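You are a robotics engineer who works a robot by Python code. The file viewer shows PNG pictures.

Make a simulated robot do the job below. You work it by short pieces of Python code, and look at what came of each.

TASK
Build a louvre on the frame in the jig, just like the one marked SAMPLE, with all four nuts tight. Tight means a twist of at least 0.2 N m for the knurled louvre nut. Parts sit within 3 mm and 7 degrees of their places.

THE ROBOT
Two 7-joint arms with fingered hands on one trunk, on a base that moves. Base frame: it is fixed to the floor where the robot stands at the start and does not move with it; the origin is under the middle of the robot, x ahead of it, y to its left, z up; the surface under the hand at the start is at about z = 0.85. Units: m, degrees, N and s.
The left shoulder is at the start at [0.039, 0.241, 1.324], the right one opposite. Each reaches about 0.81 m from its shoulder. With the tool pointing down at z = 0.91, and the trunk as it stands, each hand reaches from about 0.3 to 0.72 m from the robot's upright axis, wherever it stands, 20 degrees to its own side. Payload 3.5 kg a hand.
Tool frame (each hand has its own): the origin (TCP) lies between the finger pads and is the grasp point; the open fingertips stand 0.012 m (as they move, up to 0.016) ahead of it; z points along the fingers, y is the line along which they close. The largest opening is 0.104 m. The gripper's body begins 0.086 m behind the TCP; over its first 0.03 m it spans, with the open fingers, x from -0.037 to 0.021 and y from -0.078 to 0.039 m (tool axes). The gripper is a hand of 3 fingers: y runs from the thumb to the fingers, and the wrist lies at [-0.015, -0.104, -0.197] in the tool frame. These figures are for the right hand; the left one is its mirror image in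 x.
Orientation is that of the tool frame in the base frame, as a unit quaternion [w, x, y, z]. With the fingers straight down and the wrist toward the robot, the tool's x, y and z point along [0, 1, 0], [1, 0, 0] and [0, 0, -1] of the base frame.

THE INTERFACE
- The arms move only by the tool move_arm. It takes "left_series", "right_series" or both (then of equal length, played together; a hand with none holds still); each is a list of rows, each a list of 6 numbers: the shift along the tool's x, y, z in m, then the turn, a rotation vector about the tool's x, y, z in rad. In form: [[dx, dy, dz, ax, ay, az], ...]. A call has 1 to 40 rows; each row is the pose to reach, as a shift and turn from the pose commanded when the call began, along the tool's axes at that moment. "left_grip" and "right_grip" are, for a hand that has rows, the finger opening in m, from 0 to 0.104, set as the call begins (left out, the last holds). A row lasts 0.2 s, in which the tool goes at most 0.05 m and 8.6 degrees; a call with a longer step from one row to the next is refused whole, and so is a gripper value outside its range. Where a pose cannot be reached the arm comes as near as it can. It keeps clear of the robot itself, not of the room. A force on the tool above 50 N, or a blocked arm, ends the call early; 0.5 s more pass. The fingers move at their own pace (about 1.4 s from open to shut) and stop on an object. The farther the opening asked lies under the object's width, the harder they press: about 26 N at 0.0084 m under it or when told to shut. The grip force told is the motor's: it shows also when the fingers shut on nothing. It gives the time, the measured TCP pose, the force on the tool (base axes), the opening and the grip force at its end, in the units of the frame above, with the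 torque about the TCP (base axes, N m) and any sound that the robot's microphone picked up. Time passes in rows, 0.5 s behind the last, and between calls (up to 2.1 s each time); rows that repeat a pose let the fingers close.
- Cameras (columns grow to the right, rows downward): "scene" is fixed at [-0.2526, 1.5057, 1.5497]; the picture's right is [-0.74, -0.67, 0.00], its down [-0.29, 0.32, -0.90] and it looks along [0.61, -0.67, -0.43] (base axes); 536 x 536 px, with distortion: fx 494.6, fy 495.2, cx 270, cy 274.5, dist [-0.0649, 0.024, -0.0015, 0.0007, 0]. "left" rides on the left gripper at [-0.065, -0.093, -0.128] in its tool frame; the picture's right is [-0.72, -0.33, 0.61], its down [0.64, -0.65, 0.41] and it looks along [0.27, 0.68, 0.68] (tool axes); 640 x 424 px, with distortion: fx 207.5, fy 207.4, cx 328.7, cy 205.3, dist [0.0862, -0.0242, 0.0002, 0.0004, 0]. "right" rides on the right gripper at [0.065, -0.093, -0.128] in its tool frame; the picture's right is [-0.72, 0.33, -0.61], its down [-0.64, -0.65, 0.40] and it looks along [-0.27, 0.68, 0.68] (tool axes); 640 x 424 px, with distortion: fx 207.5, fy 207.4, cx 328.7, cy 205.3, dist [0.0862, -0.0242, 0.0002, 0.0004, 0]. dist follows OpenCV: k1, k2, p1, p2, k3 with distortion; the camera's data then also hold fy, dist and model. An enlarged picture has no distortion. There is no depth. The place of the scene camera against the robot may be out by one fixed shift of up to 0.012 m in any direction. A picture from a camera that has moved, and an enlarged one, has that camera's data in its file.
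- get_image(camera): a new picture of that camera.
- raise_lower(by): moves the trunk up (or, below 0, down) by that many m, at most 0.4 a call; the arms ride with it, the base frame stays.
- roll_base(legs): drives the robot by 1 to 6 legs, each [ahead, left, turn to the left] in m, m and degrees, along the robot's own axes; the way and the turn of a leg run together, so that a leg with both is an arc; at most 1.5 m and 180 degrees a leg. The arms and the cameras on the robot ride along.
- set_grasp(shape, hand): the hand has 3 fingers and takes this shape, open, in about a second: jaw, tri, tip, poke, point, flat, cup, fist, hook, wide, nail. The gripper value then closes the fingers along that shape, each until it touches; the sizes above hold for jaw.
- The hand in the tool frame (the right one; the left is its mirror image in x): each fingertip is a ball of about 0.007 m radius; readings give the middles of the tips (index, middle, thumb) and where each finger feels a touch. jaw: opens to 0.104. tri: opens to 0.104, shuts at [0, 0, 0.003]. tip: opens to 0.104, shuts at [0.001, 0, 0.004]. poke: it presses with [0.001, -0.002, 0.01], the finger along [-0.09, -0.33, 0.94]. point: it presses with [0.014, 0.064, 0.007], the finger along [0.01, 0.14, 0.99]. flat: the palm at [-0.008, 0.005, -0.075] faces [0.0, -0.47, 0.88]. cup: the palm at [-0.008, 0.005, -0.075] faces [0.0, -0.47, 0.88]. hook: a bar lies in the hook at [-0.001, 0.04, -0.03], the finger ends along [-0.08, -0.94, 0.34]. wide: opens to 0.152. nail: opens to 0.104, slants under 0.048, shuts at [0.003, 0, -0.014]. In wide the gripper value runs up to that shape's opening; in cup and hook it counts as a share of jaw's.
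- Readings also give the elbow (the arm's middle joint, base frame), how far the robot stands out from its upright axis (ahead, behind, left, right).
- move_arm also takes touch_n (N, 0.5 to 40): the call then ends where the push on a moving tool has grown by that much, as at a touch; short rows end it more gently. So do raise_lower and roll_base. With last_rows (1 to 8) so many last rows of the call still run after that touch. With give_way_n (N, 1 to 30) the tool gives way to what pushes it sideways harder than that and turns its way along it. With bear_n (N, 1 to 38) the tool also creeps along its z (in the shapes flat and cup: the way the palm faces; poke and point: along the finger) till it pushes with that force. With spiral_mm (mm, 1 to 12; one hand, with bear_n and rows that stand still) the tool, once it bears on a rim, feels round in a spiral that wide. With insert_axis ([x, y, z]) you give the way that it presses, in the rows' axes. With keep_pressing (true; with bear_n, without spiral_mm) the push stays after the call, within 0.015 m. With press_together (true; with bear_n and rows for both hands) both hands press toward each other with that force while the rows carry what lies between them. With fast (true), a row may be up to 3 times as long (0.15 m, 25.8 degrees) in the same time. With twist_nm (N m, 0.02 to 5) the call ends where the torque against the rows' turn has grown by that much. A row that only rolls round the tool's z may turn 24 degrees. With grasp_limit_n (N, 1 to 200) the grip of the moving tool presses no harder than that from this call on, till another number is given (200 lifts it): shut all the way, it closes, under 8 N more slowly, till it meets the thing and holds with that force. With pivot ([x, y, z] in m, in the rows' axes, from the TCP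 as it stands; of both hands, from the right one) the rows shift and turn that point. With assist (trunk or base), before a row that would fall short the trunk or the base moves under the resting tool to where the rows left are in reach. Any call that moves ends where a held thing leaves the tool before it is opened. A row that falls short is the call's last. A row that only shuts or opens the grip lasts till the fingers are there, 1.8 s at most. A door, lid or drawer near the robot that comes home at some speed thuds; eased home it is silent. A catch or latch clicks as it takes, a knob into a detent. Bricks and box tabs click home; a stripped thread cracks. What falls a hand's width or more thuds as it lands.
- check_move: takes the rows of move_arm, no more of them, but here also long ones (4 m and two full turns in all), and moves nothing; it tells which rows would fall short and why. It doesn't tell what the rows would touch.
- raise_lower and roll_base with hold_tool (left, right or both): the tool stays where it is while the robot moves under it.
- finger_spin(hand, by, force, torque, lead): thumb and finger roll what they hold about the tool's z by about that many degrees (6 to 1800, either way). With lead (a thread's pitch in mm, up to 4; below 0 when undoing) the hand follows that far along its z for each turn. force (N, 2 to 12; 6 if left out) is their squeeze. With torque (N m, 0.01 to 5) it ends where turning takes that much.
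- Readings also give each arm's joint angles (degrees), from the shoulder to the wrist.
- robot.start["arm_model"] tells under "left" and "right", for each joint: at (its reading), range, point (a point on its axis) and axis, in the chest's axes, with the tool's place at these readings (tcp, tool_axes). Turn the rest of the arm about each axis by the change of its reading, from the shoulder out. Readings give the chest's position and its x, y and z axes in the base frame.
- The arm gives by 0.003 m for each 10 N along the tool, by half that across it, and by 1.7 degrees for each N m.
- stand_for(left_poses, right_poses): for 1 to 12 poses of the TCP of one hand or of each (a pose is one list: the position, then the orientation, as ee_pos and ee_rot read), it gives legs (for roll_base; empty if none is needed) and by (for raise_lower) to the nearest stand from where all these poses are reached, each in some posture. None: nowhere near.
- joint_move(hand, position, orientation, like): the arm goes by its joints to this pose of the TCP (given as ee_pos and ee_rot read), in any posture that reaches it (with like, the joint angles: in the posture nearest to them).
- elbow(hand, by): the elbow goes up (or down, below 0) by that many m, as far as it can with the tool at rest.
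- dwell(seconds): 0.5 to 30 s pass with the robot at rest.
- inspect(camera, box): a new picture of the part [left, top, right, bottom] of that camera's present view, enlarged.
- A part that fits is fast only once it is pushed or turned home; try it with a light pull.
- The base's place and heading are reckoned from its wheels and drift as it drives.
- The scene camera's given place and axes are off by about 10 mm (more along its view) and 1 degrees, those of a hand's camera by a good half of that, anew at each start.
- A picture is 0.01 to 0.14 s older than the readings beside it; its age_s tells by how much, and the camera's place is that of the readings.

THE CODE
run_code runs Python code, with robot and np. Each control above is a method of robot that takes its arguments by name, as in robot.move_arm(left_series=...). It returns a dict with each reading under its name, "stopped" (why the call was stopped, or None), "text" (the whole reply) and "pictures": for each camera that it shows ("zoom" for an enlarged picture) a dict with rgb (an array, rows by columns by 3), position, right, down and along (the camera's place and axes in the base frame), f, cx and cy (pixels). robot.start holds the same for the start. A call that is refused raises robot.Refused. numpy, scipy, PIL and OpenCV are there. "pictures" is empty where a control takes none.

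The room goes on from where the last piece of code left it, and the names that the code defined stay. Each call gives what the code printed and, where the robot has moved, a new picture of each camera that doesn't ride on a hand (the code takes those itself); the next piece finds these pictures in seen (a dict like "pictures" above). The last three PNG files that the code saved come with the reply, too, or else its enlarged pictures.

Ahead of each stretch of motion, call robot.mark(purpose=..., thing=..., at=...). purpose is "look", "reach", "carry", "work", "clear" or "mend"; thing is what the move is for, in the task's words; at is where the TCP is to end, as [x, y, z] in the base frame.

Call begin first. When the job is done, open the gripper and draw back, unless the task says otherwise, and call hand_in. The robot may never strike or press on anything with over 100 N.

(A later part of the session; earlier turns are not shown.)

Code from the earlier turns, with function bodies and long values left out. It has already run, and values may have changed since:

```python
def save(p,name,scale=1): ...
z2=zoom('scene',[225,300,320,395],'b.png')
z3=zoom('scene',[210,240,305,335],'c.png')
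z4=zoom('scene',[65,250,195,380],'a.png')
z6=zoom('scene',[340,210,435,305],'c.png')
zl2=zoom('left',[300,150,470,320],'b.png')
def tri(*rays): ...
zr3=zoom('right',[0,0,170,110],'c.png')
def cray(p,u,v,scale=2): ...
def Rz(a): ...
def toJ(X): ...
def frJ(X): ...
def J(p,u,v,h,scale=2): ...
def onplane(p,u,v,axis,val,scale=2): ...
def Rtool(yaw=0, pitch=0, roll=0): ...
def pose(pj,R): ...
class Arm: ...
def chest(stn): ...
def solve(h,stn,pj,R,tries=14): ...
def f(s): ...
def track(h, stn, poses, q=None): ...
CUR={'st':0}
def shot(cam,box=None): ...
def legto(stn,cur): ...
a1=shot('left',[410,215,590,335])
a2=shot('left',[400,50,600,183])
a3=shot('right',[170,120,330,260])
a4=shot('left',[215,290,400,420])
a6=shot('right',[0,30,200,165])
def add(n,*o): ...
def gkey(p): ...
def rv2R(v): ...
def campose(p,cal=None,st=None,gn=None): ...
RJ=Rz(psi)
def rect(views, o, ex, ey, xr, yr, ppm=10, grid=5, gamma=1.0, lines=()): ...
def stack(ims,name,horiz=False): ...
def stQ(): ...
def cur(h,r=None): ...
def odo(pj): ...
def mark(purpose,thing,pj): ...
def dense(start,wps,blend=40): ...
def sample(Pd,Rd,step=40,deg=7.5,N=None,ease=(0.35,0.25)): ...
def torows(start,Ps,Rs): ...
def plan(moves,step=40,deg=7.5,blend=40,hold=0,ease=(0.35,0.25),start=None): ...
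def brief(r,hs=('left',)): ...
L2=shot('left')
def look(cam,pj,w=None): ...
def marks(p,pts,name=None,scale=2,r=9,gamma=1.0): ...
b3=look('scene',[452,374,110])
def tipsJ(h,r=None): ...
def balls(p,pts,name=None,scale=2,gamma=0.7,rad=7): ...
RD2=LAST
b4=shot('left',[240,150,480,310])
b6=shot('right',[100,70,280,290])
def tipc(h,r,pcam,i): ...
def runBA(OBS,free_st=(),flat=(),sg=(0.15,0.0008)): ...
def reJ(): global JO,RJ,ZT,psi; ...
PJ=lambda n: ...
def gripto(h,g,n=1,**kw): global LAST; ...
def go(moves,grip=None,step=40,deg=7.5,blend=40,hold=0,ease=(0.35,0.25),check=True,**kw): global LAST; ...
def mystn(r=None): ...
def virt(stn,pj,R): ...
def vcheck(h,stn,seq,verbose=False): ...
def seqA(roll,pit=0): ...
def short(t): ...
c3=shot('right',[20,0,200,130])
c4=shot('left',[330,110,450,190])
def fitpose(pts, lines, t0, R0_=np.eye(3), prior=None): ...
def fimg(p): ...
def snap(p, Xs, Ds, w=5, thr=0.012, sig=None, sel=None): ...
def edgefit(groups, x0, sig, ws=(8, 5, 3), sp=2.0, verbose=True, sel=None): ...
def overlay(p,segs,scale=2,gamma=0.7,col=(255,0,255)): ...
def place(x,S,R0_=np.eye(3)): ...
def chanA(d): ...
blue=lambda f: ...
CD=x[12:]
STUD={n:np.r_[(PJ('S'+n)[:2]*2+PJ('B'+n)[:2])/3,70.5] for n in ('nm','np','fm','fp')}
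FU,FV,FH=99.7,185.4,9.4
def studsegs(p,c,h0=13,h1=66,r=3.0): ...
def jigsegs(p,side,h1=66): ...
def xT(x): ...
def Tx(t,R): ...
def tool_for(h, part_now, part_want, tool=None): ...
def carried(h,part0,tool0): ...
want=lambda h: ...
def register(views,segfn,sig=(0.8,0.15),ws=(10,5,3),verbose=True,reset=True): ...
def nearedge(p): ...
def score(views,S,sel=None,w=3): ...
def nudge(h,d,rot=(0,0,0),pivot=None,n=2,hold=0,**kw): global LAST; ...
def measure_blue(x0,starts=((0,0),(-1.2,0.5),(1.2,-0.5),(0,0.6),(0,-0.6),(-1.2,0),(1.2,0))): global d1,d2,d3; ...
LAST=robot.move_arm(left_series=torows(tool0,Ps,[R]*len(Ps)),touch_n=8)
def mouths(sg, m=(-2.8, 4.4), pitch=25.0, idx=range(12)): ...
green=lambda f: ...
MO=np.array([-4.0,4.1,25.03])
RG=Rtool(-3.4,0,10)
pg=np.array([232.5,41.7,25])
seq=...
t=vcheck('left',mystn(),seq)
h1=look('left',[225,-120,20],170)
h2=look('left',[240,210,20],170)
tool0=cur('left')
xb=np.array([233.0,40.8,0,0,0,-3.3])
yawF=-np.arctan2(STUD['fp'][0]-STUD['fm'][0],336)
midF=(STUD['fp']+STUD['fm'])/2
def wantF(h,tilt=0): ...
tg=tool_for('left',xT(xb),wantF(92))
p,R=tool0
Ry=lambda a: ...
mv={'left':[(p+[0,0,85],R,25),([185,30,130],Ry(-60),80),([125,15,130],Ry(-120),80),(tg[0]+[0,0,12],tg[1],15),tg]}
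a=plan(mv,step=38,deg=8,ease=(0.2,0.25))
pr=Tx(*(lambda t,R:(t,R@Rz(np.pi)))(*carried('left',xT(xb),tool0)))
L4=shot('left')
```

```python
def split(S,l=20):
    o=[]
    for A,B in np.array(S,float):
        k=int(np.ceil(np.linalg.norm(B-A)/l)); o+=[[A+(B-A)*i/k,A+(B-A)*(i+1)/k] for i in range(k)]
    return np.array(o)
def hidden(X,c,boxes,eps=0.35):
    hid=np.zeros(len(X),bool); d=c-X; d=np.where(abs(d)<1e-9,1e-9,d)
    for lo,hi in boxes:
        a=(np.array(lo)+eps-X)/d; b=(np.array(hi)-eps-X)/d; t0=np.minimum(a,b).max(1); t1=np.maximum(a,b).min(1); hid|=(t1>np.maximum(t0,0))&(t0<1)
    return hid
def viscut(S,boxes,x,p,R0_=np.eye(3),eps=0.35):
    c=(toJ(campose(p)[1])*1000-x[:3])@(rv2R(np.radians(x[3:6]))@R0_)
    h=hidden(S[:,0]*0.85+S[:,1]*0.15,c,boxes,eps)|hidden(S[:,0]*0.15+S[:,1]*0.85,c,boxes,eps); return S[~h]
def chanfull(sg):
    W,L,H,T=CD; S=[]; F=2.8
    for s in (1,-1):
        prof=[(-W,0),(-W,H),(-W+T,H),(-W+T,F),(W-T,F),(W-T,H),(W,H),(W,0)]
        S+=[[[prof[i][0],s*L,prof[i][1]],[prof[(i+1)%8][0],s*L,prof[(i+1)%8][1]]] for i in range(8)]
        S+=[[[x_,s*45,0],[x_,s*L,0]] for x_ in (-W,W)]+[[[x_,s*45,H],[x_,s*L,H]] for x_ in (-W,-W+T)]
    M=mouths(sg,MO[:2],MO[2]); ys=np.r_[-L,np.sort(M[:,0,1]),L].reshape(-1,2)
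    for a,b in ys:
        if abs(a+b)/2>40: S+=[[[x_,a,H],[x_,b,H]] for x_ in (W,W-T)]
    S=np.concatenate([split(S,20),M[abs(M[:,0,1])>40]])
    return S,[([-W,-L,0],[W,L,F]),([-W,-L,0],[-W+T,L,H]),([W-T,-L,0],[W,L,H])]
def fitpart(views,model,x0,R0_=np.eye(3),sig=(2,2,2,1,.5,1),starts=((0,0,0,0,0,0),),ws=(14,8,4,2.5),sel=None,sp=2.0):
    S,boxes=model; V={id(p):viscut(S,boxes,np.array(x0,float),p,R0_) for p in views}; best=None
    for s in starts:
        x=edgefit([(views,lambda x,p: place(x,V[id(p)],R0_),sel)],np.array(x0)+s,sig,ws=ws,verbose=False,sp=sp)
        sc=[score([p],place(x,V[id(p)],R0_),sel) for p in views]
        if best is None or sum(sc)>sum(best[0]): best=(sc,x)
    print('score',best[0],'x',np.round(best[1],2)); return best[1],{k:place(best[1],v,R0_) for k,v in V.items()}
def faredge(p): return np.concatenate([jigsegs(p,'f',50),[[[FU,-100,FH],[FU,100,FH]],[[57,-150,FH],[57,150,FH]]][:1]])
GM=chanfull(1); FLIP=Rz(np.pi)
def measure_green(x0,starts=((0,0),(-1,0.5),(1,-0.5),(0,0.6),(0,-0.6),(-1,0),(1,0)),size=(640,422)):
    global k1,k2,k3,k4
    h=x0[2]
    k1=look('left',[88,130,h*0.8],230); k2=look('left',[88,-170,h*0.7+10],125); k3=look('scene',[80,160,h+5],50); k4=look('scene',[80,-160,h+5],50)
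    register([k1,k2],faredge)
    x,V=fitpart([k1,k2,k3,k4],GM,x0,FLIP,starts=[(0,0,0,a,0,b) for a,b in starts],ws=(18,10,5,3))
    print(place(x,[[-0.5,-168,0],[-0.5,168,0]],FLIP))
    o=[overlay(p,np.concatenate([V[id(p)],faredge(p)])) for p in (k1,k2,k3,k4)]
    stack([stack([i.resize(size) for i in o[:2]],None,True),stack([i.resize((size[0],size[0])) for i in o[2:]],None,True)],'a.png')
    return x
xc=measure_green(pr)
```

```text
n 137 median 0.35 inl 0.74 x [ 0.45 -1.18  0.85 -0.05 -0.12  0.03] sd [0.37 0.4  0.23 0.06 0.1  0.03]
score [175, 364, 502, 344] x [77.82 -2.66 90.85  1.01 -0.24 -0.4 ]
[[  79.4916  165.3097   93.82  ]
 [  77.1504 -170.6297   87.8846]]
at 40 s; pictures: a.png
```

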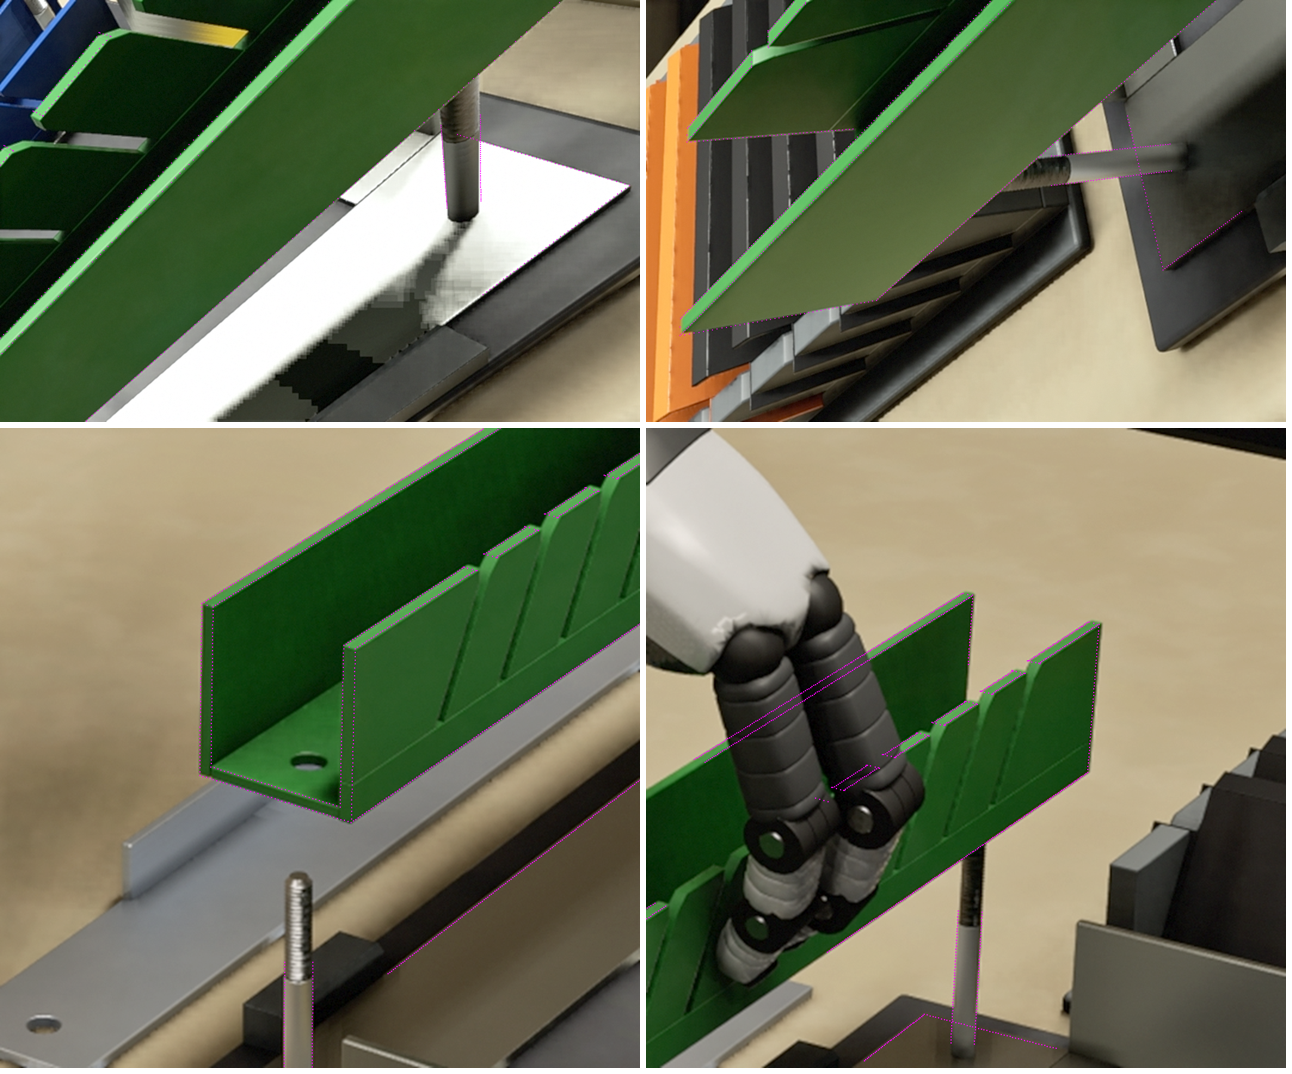

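```python
def inpart(p,u,v,x,R0_,z,scale=2):
    o,d=cray(p,u,v,scale); R=rv2R(np.radians(x[3:6]))@R0_; o=(toJ(o)*1000-x[:3])@R; d=d@RJ@R; return o+d*(z-o[2])/d[2]
print(inpart(k3,516,559,xc,FLIP,2.8))
def partpose(x,R0_): t,R=xT(x); return t,R@R0_
def pred(h,x,R0_,tool0):
    t,R=carried(h,partpose(x,R0_),tool0); return Tx(t,R@R0_.T)
tool0=cur('left'); xb=xc
tg=tool_for('left',partpose(xb,FLIP),wantF(76.5,1.0))
r=go({'left':[(tg[0]+[0,0,8],tg[1],3),tg]},step=7,deg=1,hold=1); print(tg[0])
xc=measure_green(pred('left',xb,FLIP,tool0),size=(480,316))
```

```text
[  -0.7803 -167.8993    2.8   ]
t 40.9 stopped: None
left J [79.8 -0.1 99.1] F [ 0.5  0.1 -3.6] T [-0.02 -0.01  0.  ] w 0.0321 g 18.9 q [47.4, 36.9, -38.8, 66.6, 88.4, -96.3, -111.4]
  | left_touch: [[-0.0064, 0.0177, 0.0034], [0.0104, 0.0193, 0.0046], [0.0004, -0.0202, 0.0026]]
  | left joints allow a turn about the tool's z of: [90.0, -230.0]
[ 79.6006  -0.9088 101.2341]
n 128 median 0.39 inl 0.74 x [-0.03 -1.09  1.15 -0.05 -0.08  0.08] sd [0.37 0.39 0.24 0.06 0.11 0.03]
score [175, 351, 481, 344] x [78.46  0.23 76.21  0.99 -0.19 -0.24]
[[  79.6539  168.2      79.1319]
 [  78.2724 -167.7465   73.2965]]
at 41 s; pictures: scene, a.png
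```

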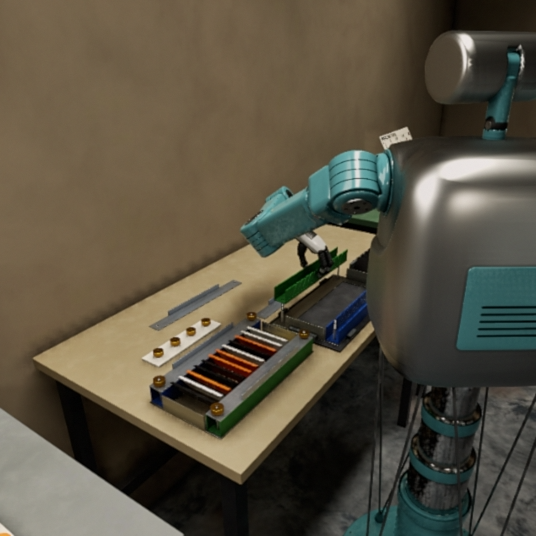

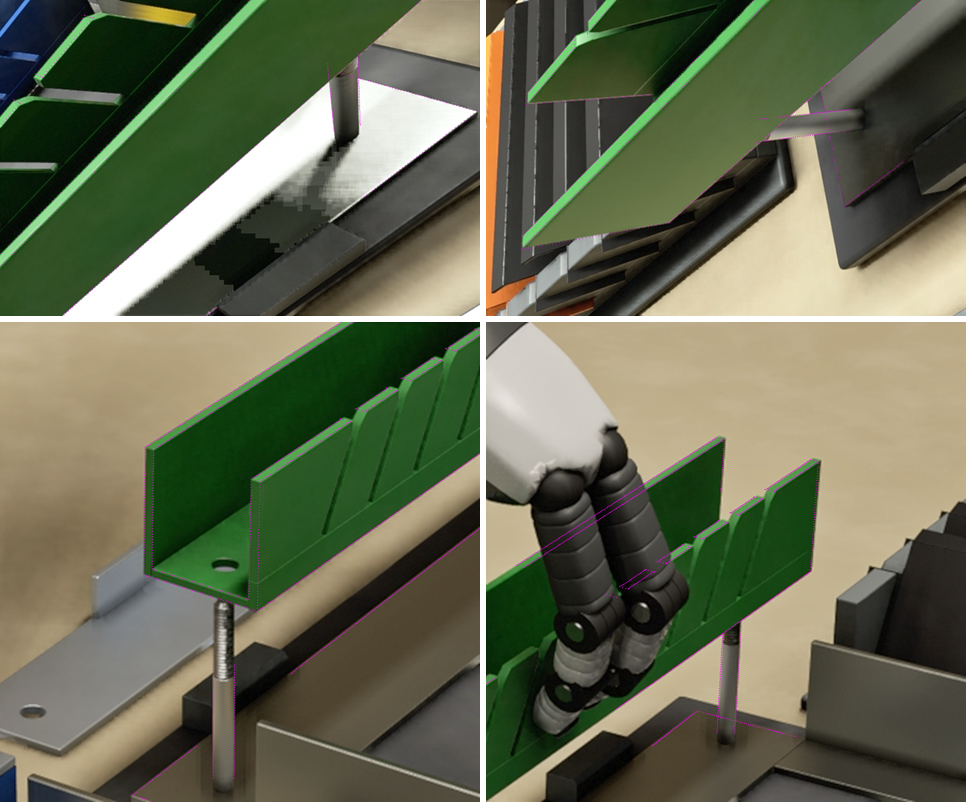

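```python
def swingdown(h,pv,yaw,shift,zs,touch=4,tilt=0):
    global LAST
    p,R=cur(h); D=rv2R(np.radians([tilt,0,yaw])); pv=np.array(pv,float); p1=pv+D@(p-pv)+shift; R1=RJ@D@RJ.T@R
    Ps=[p1+[0,0,-z] for z in zs]
    LAST=robot.move_arm(**{h+'_series':torows((p,R),Ps,[R1]*len(Ps))},touch_n=touch); brief(LAST,[h]); print('aim',Ps[-1])
tool0=cur('left'); xb=xc
swingdown('left',[79.8,168.2,79],0.28,[0.1,-0.1,0],[0.5,1.5,3,5,7])
xc=measure_green(pred('left',xb,FLIP,tool0),size=(480,316))
```

```text
t 42.3 stopped: None
left J [80.1  0.4 94.5] F [0.  0.7 0.3] T [-0.01  0.01 -0.01] w 0.032 g 18.3 q [47.0, 36.7, -38.8, 65.7, 88.1, -95.6, -112.0]
  | left_touch: [[-0.0063, 0.0179, 0.0045], [0.0116, 0.0182, 0.0045], [0.0004, -0.0195, 0.0022]]
  | left joints allow a turn about the tool's z of: [80.0, -240.0]
aim [80.69   -0.2448 92.0845]
n 107 median 0.41 inl 0.7 x [ 0.25 -1.5   0.06  0.05 -0.17  0.1 ] sd [0.39 0.38 0.23 0.06 0.11 0.03]
score [197, 386, 513, 362] x [79.6   0.79 70.53 -0.02  0.59  1.64]
[[  75.2806  168.7337   70.4986]
 [  84.9158 -167.1281   70.5451]]
at 42 s; pictures: scene, a.png
```

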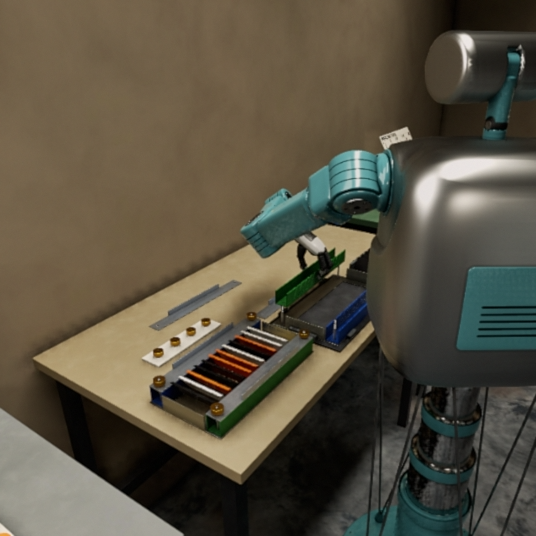

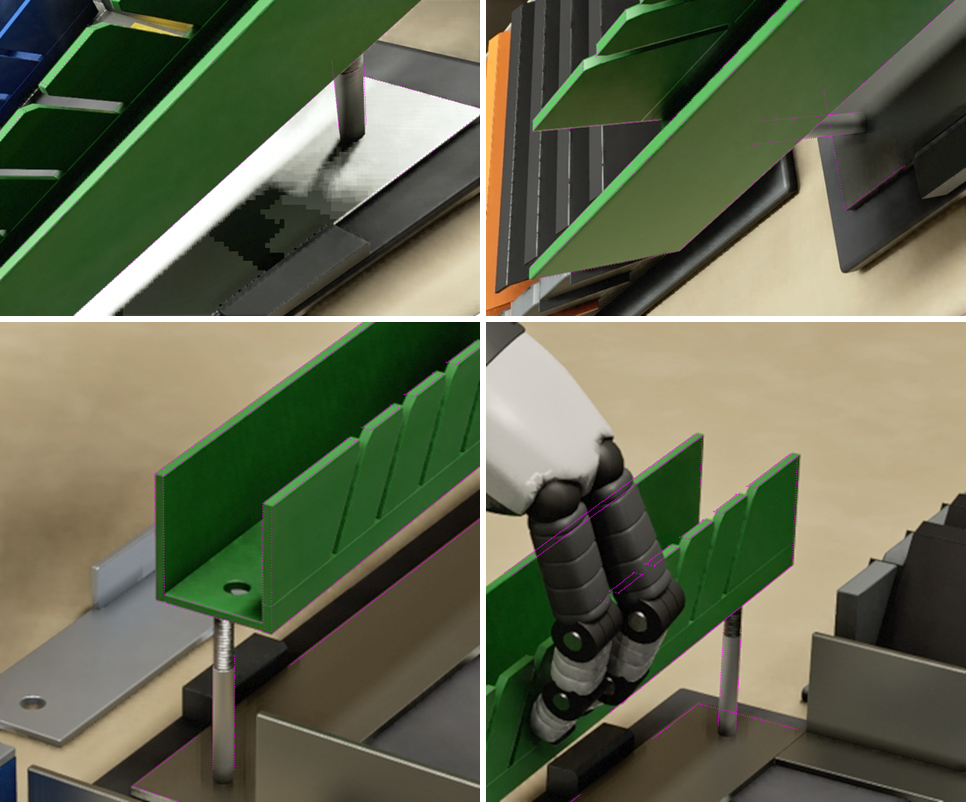

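```python
print('by readings',pred('left',xb,FLIP,tool0))
mark('mend','green channel',cur('left')[0]+[0,0,7])
nudge('left',[0,0,7],n=2)
pr=pred('left',xb,FLIP,tool0); print('by readings',pr)
xc=measure_green(pr,starts=((0,0),(-0.5,0.8),(-1,0.5),(0,0.6),(0,-0.6),(-1,0)),size=(480,316))
```

```text
by readings [78.7675  0.7372 71.6116  0.9124 -0.2051  0.4126]
t 43.0 stopped: None
left J [ 78.9  -0.2 102.7] F [ 0.2 -1.1 -3.1] T [0.   0.02 0.  ] w 0.0322 g 18.9 q [47.3, 37.1, -38.5, 66.8, 88.4, -96.2, -110.9]
  | left_touch: [[-0.0077, 0.0178, 0.0039], [0.0105, 0.0173, 0.0039], [0.0002, -0.019, 0.0029]]
  | left joints allow a turn about the tool's z of: [90.0, -230.0]
by readings [77.643   0.1829 79.8126  1.0745 -0.2037  0.5746]
n 90 median 0.5 inl 0.72 x [ 0.56 -1.53  0.46 -0.11 -0.19 -0.26] sd [0.4  0.42 0.25 0.06 0.11 0.04]
score [87, 126, 530, 347] x [79.05  3.1  77.92  0.47 -0.06  0.99]
[[  76.6534  171.0771   79.3091]
 [  82.4546 -164.8614   76.5411]]
at 43 s; pictures: scene, a.png
```

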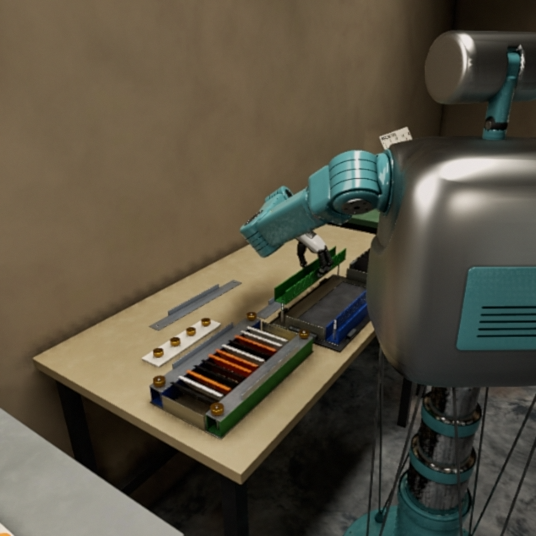

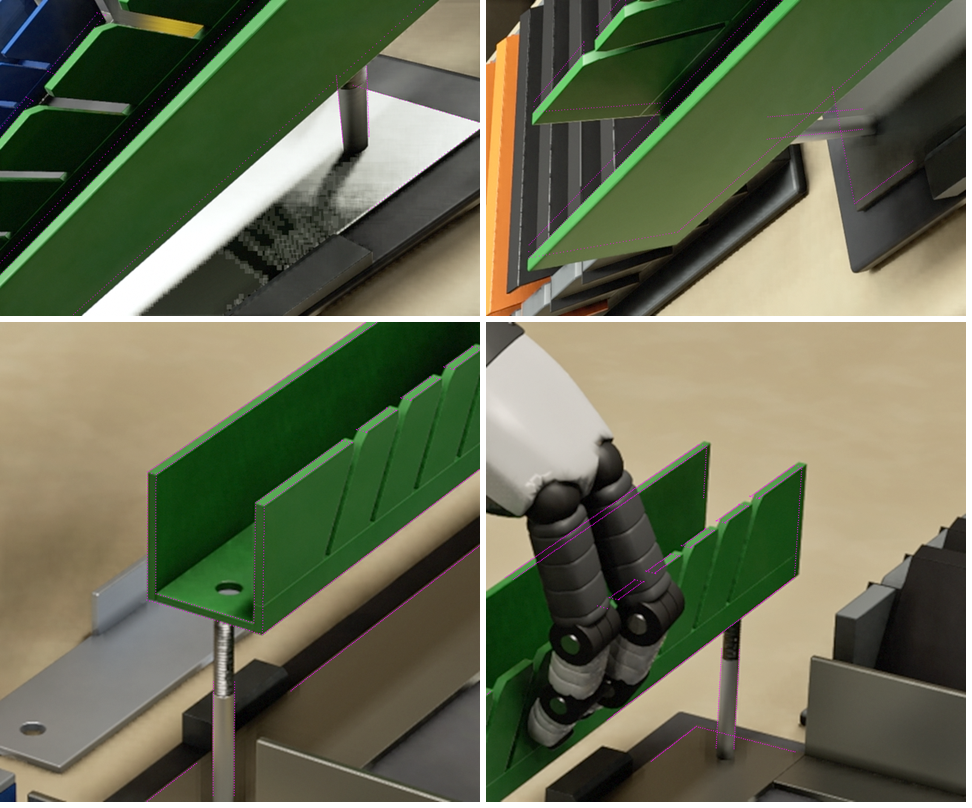

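```python
def coverdef(d):
    W,L,T,FL,FT,FHh=d   # half width, half length, plate, flange half length, flange thickness, flange top; flange at +x
    S=[]
    for s in (1,-1):
        for z in (0,T): S+=[[[-W,s*L,z],[W,s*L,z]],[[-W,0,z],[-W,s*L,z]]]
        S+=[[[W,s*FL,T],[W,s*L,T]],[[W,0,0],[W,s*L,0]]]
        for x_ in (W,W-FT): S+=[[[x_,0,FHh],[x_,s*FL,FHh]],[[x_,s*FL,T],[x_,s*FL,FHh]]]
        S+=[[[W-FT,s*FL,FHh],[W,s*FL,FHh]]]
    return np.array(S,float),[([-W,-L,0],[W,L,T]),([W-FT,-FL,0],[W,FL,FHh])]
CV0=[18.4,181.5,1.7,109,2.5,17]
def covsegs(d,x,p,x0,R0_=np.eye(3),top=True):
    S0,B=coverdef(CV0); S=coverdef(d)[0]; c=(toJ(campose(p)[1])*1000-x0[:3])@(rv2R(np.radians(x0[3:6]))@R0_)
    keep=~(hidden(S0[:,0]*.9+S0[:,1]*.1,c,B,.3)|hidden(S0[:,0]*.1+S0[:,1]*.9,c,B,.3))
    if top: keep&=~((S0[:,0,2]==0)&(S0[:,1,2]==0))
    return place(x,S[keep],R0_)
xa=np.array([158.2,-17.3,0,0,0,0.]); xa2=np.array([360,195.3,0,0,0,-1.9])
vs=[a1,a2,a3,zr3,zl2,c4,b6,z3,z2]
x=edgefit([(vs,lambda x,p: covsegs(x[12:],x[:6],p,xa)),([a6,a4,z3,z4],lambda x,p: covsegs(x[12:],x[6:12],p,xa2))],np.r_[xa,xa2,CV0],[2,2,.1,.02,.02,1]*2+[.5,1,.3,2,.7,2],ws=(8,5,3,2))
XC1,XC2,CVD=x[:6],x[6:12],x[12:]
def platesegs(d):
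    a,b,c,e,h=d; return np.array([[[a,c,h],[a,-152,h]],[[a,-108,h],[a,108,h]],[[a,152,h],[a,e,h]],[[b,c,h],[b,-152,h]],[[b,-108,h],[b,108,h]],[[b,152,h],[b,e,h]],[[a,c,h],[-40,c,h]],[[40,c,h],[b,c,h]],[[a,e,h],[-40,e,h]],[[40,e,h],[b,e,h]]])
stack([overlay(p,covsegs(CVD,XC1,p,xa)).resize((640,422)) for p in (a2,c4)],'a.png',True)
print(inpart(a1,220,288,XC1,np.eye(3),CVD[2]),inpart(a3,720,480,XC1,np.eye(3),CVD[2]),inpart(a2,541,315,XC1,np.eye(3),CVD[2]),inpart(a6,743,217,XC2,np.eye(3),CVD[2]),inpart(a4,668,201,XC2,np.eye(3),CVD[2]))
```

```text
n 2471 median 0.29 inl 0.9 x [158.25 -17.35   0.02  -0.01  -0.    -0.04 359.46 195.35  -0.01  -0.    -0.    -1.98  18.95 182.27   1.75 110.01   2.18  15.89] sd [0.07 0.08 0.08 0.02 0.02 0.03 0.13 0.09 0.09 0.02 0.02 0.04 0.05 0.07 0.1  0.09 0.08 0.11]
[  0.5469 167.7743   1.7496] [   1.2664 -168.068     1.7496] [   0.9579 -168.719     1.7496] [   1.2975 -168.5834    1.7496] [  1.0376 168.3276   1.7496]
at 43 s; pictures: a.png
```

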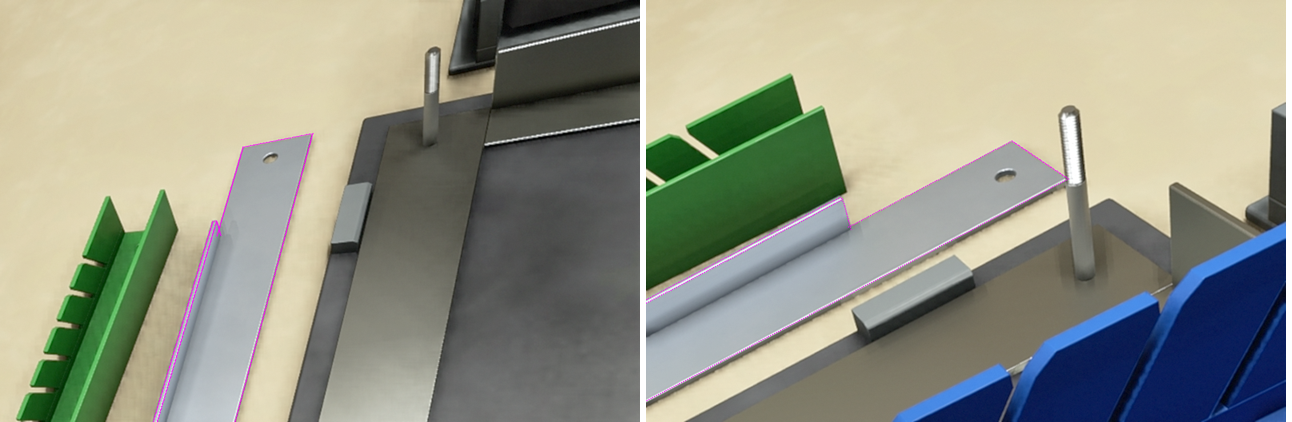

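```python
def staticF(p): return np.concatenate([faredge(p),covsegs(CVD,XC1,p,xa)])
def measure_green(x0,starts=((0,0),(-1,0.5),(1,-0.5),(0,0.6),(0,-0.6)),size=(480,316)):
    global k1,k2,k3,k4,k5,k6
    h=x0[2]
    k1=look('left',[88,130,h*0.8],230); k2=look('left',[88,-170,h*0.7+10],125); k3=look('scene',[80,160,h+5],50); k4=look('scene',[80,-160,h+5],50); k5=look('left',[150,-150,0],220); k6=look('left',[155,60,0],260)
    register([k5,k6],staticF,ws=(12,6,3),verbose=False); register([k1,k2,k5,k6],staticF,ws=(6,3),sig=(0.6,0.1),reset=False)
    x,V=fitpart([k1,k2,k3,k4],GM,x0,FLIP,starts=[(0,0,0,a,0,b) for a,b in starts],ws=(18,10,5,3))
    print(place(x,[[-0.8,-168,0],[-0.8,168,0]],FLIP))
    o=[overlay(p,np.concatenate([V[id(p)],staticF(p)])) for p in (k1,k2,k3,k4)]
    stack([stack([i.resize(size) for i in o[:2]],None,True),stack([i.resize((size[0],size[0])).crop((0,80,size[0],400)) for i in o[2:]],None,True)],'a.png')
    return x
xc=measure_green(xc-[1,3,-1,0,0,0]); print(STUD['fp'],STUD['fm'])
```

```text
n 618 median 0.79 inl 0.58 x [ 0.3   0.75  0.39 -0.06  0.07  0.03] sd [0.26 0.21 0.19 0.04 0.07 0.02]
score [182, 355, 493, 340] x [79.53  1.45 77.5   0.34 -0.05  0.86]
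[[  77.816   169.4397   78.4935]
 [  82.8424 -166.5169   76.5093]]
[ 79.9133 168.1758  70.5   ] [  80.0542 -167.9874   70.5   ]
at 43 s; pictures: a.png
```

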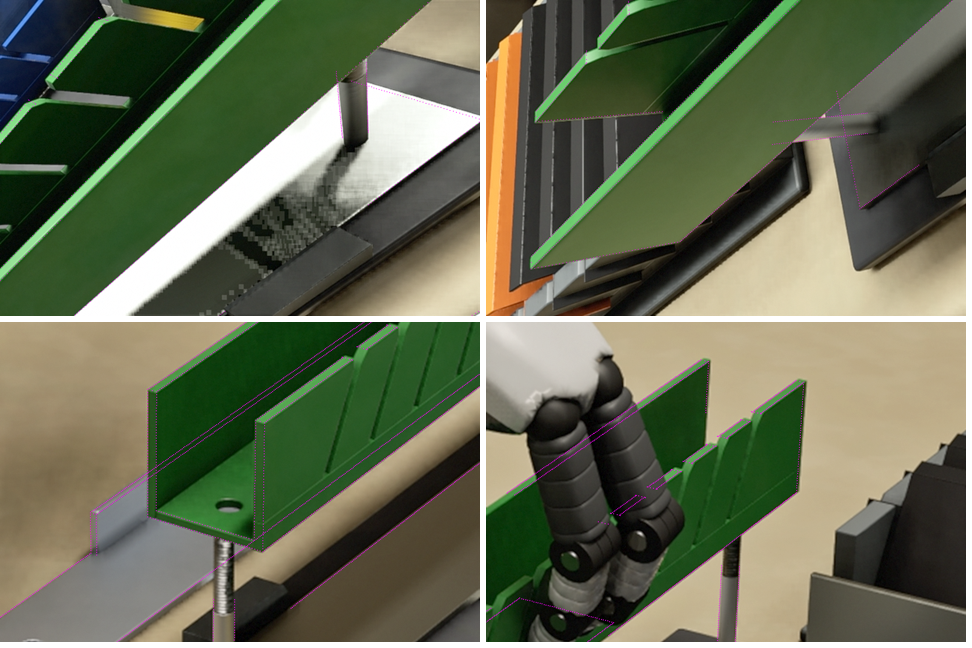

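```python
tool0=cur('left'); xb=xc
mark('carry','green channel',[80,0,32])
swingdown('left',[80.3,1.45,77.5],-0.83,[-0.35,-1.35,0],[0.3,1.5,3])
pr=pred('left',xb,FLIP,tool0); print('by readings',pr)
xc=measure_green(pr)
```

```text
t 44.0 stopped: None
left J [80.1 -0.9 98.5] F [-0.4  0.7 -2.5] T [ 0.    0.   -0.01] w 0.0322 g 18.9 q [47.9, 36.2, -39.0, 65.0, 88.0, -96.5, -112.5]
  | left_touch: [[-0.0073, 0.0185, 0.0043], [0.0112, 0.0185, 0.0032], [0.0007, -0.0197, 0.0029]]
  | left joints allow a turn about the tool's z of: [80.0, -240.0]
aim [78.5709 -1.5357 99.6845]
by readings [80.722   0.7277 73.3003  0.3528  0.0156 -0.2094]
n 600 median 0.75 inl 0.58 x [ 0.1   0.56  0.3  -0.06  0.04  0.04] sd [0.26 0.23 0.16 0.04 0.07 0.02]
score [181, 347, 485, 324] x [79.66 -0.41 73.94  0.47 -0.07 -0.23]
[[  81.1252  167.5762   75.3135]
 [  79.7975 -168.41     72.5719]]
at 44 s; pictures: scene, a.png
```

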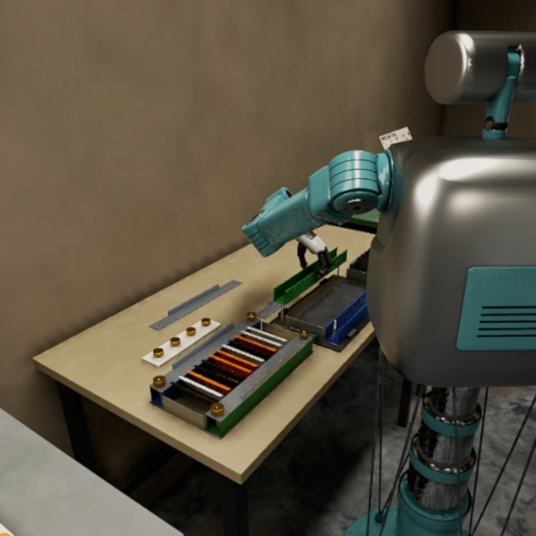

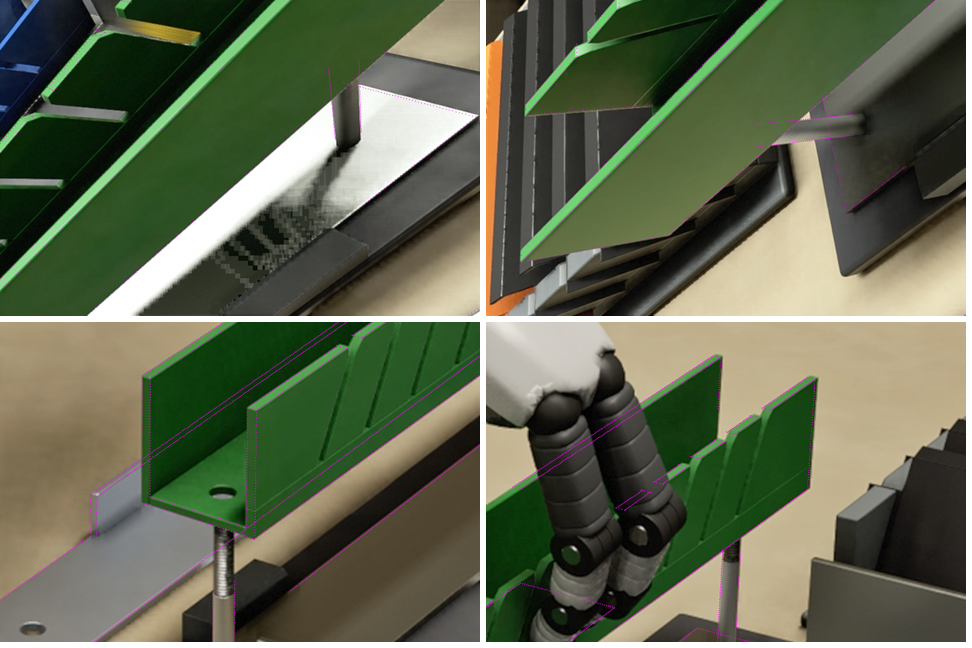

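```python
tool0=cur('left'); xb=xc
swingdown('left',[80,0,74],0,[-0.2,0.3,0],[1,2.5,4])
pr=pred('left',xb,FLIP,tool0); print('by readings',pr)
xc=measure_green(pr)
```

```text
t 44.9 stopped: None
left J [79.9 -1.3 95.5] F [ 0.4  0.7 -3.3] T [-0.02  0.    0.01] w 0.0322 g 18.4 q [47.7, 36.1, -39.1, 64.7, 87.9, -96.3, -113.0]
  | left_touch: [[-0.0067, 0.0174, 0.0033], [0.011, 0.0177, 0.0035], [-0.0007, -0.0201, 0.0034]]
  | left joints allow a turn about the tool's z of: [80.0, -240.0]
aim [79.9388 -0.6225 94.4845]
by readings [79.3953 -0.7732 70.9418  0.4674 -0.0685 -0.2267]
n 589 median 0.8 inl 0.56 x [ 0.05  0.56  0.4  -0.08  0.02  0.04] sd [0.27 0.23 0.19 0.04 0.08 0.02]
score [172, 369, 491, 332] x [79.57 -0.15 70.58  0.47  0.01 -0.22]
[[  81.0275  167.8391   71.9556]
 [  79.7197 -168.1471   69.2044]]
at 45 s; pictures: scene, a.png
```

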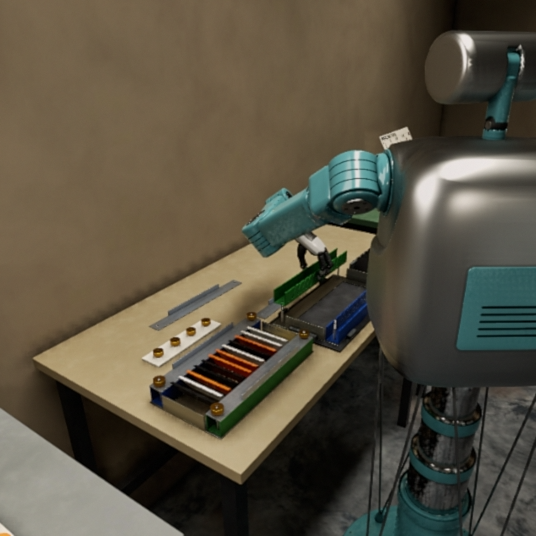

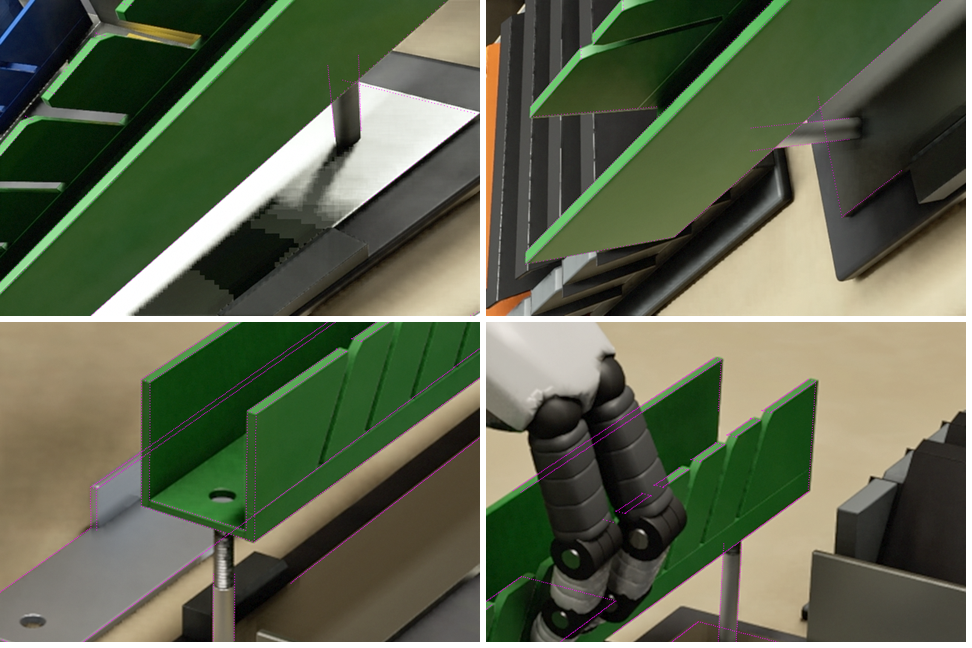

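```python
tool0=cur('left'); xb=xc
swingdown('left',[80,0,70],0,[-0.6,0.15,0],[0.5,1.5,3,5,7])
pr=pred('left',xb,FLIP,tool0); print('by readings',pr)
xc=measure_green(pr)
```

```text
t 46.3 stopped: None
left J [78.2 -1.  86.7] F [ 0.1 -1.2 -3.2] T [0.   0.   0.03] w 0.0322 g 19.4 q [47.1, 35.7, -39.2, 63.9, 87.5, -95.5, -113.8]
  | left_touch: [[-0.0076, 0.017, 0.004], [0.0116, 0.0173, 0.0037], [0.0003, -0.0198, 0.0019]]
  | left joints allow a turn about the tool's z of: [80.0, -240.0]
aim [79.2728 -1.1319 88.4845]
by readings [77.8991  0.1427 61.7802  0.4692  0.0142 -0.223 ]
n 527 median 0.79 inl 0.57 x [-0.07  0.3   0.64  0.   -0.02  0.02] sd [0.27 0.2  0.21 0.04 0.08 0.02]
score [176, 354, 525, 341] x [78.47  0.93 62.64  0.06 -0.14  0.13]
[[  78.8947  168.9325   62.8286]
 [  79.6447 -167.0665   62.4545]]
at 46 s; pictures: scene, a.png
```

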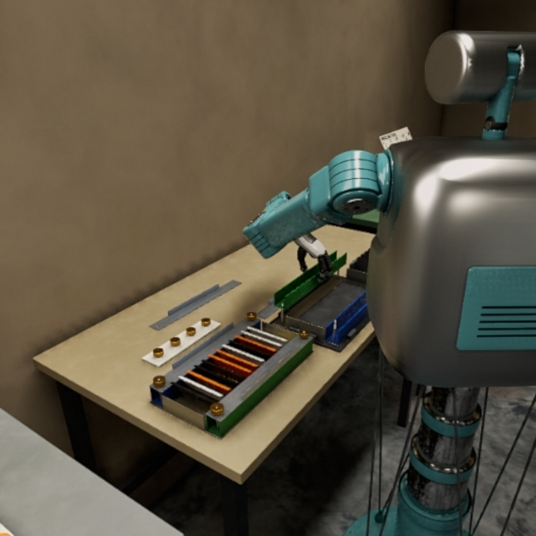

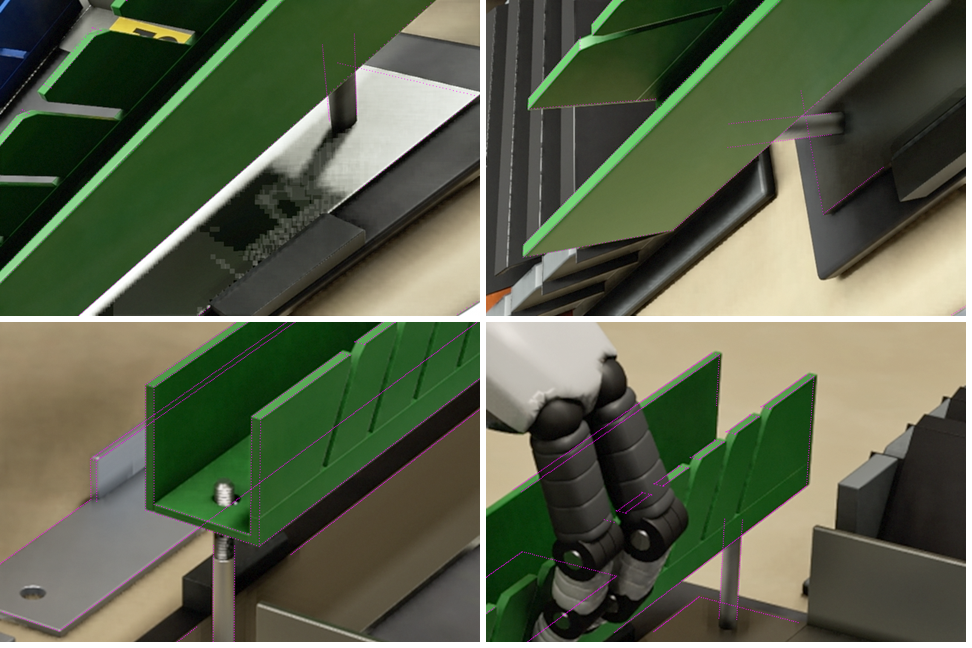

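```python
tool0=cur('left'); xb=xc
mark('carry','green channel',[79,-1.5,33])
swingdown('left',[80,0,62],0,[0.5,-0.6,0],np.r_[3,np.linspace(7.5,48,10),51.5,54,56],touch=8)
pr=pred('left',xb,FLIP,tool0); print('by readings',pr)
k3=look('scene',[80,150,30],60); k4=look('scene',[80,-140,30],60); k1=look('left',[88,130,20],230); k2=look('left',[88,-170,30],125)
XGREEN,V=fitpart([k3,k4],GM,np.r_[79.2,0.3,9.6,0,0,0],FLIP,sig=(1,.5,1,.2,.2,.3))
stack([overlay(p,V[id(p)]).resize((640,640)) for p in (k3,k4)],'a.png',True)
```

```text
t 49.3 stopped: None
left J [78.7 -2.  34.1] F [1.  0.2 1.9] T [-0.02  0.08  0.  ] w 0.0323 g 19.3 q [46.3, 31.3, -40.6, 52.8, 84.7, -91.3, -122.4]
  | left_touch: [[-0.0072, 0.0179, 0.0044], [0.0109, 0.018, 0.0033], [-0.0001, -0.0197, 0.0021]]
  | left joints allow a turn about the tool's z of: [70.0, -180.0]
aim [78.6983 -1.5883 30.6845]
by readings [78.9672 -0.1069 10.0368 -0.0093 -0.0489  0.1205]
score [557, 492] x [78.54 -0.05 10.14 -0.09  0.08 -0.06]
at 49 s; pictures: scene, a.png
```

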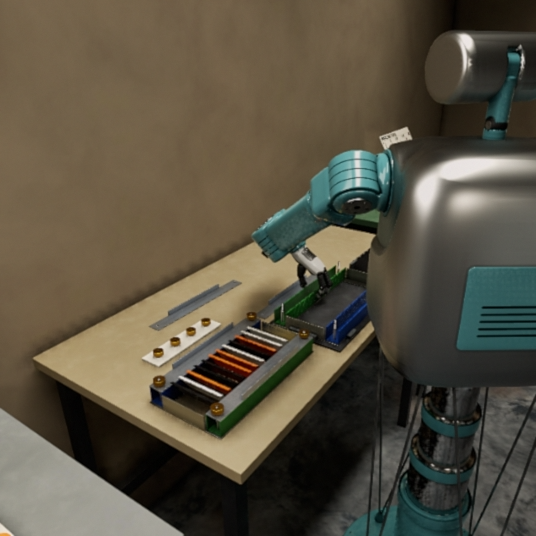

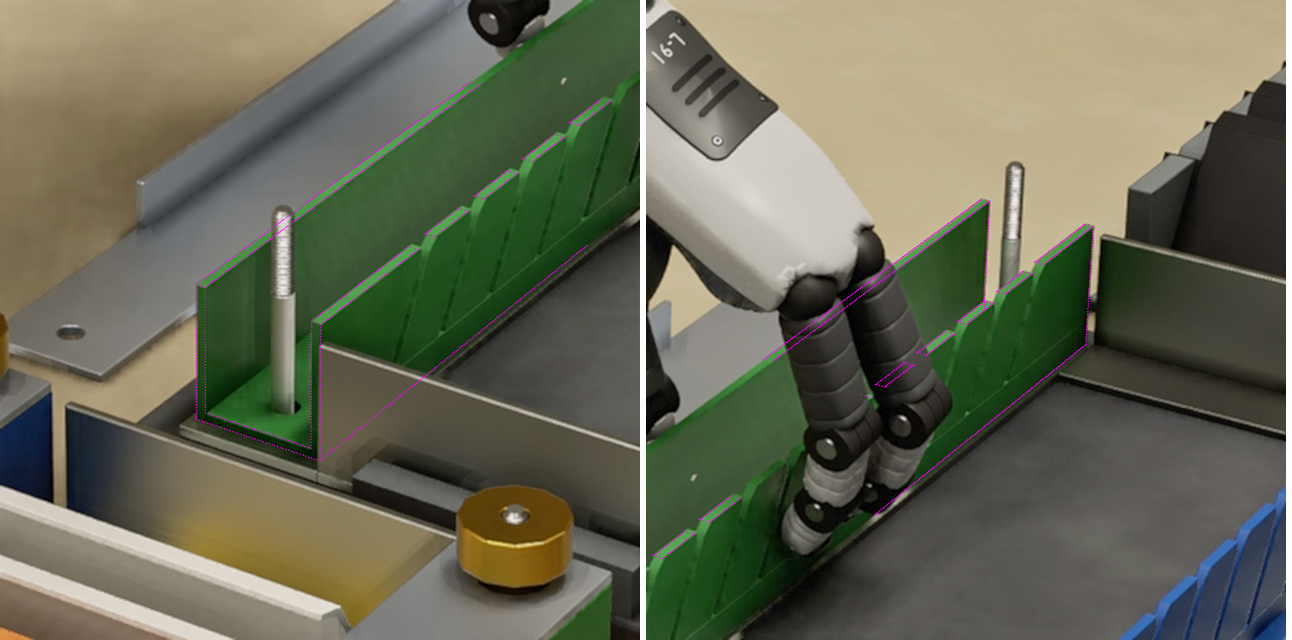

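```python
es=np.array([0,-0.5,0.866]); en=np.array([0,0.866,0.5]); eu=np.array([1.,0,0])
print([np.round(PJ(n),1) for n in ('O1k','O1n','O1f','O2n','O3n','O4n','O4f','O1tt','O1tb','O1ti','O1tf')])
K1=np.array([0,PJ('O1k')[1]+119.6,PJ('O1k')[2]])
stack([rect([zl2],K1,-eu,es,(-80,80),(-60,10),7,gamma=0.45),rect([z6],K1,-eu,es,(-80,80),(-60,10),7,gamma=0.45),rect([c3],K1,-eu,es,(-80,80),(-60,10),7,gamma=0.45)],'a.png')
# finger joints at 25 mm and 56 mm opening (tool axes), from scene + left views
def intool(X,h,r):
    st=CUR['st']; CUR['st']=1; p,R=cur(h,r); CUR['st']=st; return np.round((RJ@(toJ(X)*1000-p))@R,1)
Lx=dict(L2)
for n,a,b in [('index DIP',(b4,436,222),(b3,443,538)),('index PIP',(b4,338,124),(b3,394,457)),('thumb IP',(b4,603,716),(b3,647,628))]:
    X,e=tri(cray(*a),cray(*b)); print(n,intool(X,'left',RD2),e)
def ontool(p,u,v,xval):
    o,d=cray(p,u,v); o=intool(o,'left',RD2); d=d@cur_R2; return np.round(o+d*(xval-o[0])/d[0],1)
st=CUR['st']; CUR['st']=1; cur_R2=cur('left',RD2)[1]; CUR['st']=st
print('56mm: iDIP',ontool(b4,436,222,-16),'iPIP',ontool(b4,338,124,-20),'tIP',ontool(b4,603,716,-9))
print('25mm: iDIP',ontool(L2,651,403,-16),'iPIP',ontool(L2,610,358,-20),'tIP',ontool(L2,686,522,-9))
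```

```text
[array([ -58.9, -385. ,   54.5]), array([ -59. , -392.8,   56.6]), array([  58.7, -392.2,   56.6]), array([ -59.2, -422.3,   56.9]), array([ -58.9, -452.7,   56.7]), array([ -59.2, -482.4,   56.7]), array([  58.5, -482.1,   57. ]), array([ -72.1, -379.5,   44.4]), array([ -71.9, -361.9,   15.1]), array([ -60.5, -377.9,   46. ]), array([  71. , -378.5,   44.2])]
index DIP [-8.8 57.5  1.2] [0.1, 0.1]
index PIP [-10.8  63.4 -23.2] [0.8, 0.8]
thumb IP [  0.1 -34.6  -6.9] [5.2, 5.2]
56mm: iDIP [-16.   36.5 -16.2] iPIP [-20.   35.  -42.5] tIP [ -9.  -44.6 -18.1]
25mm: iDIP [-16.   25.  -14.6] iPIP [-20.   29.3 -41. ] tIP [ -9.  -27.7 -15.3]
at 49 s; pictures: a.png
```

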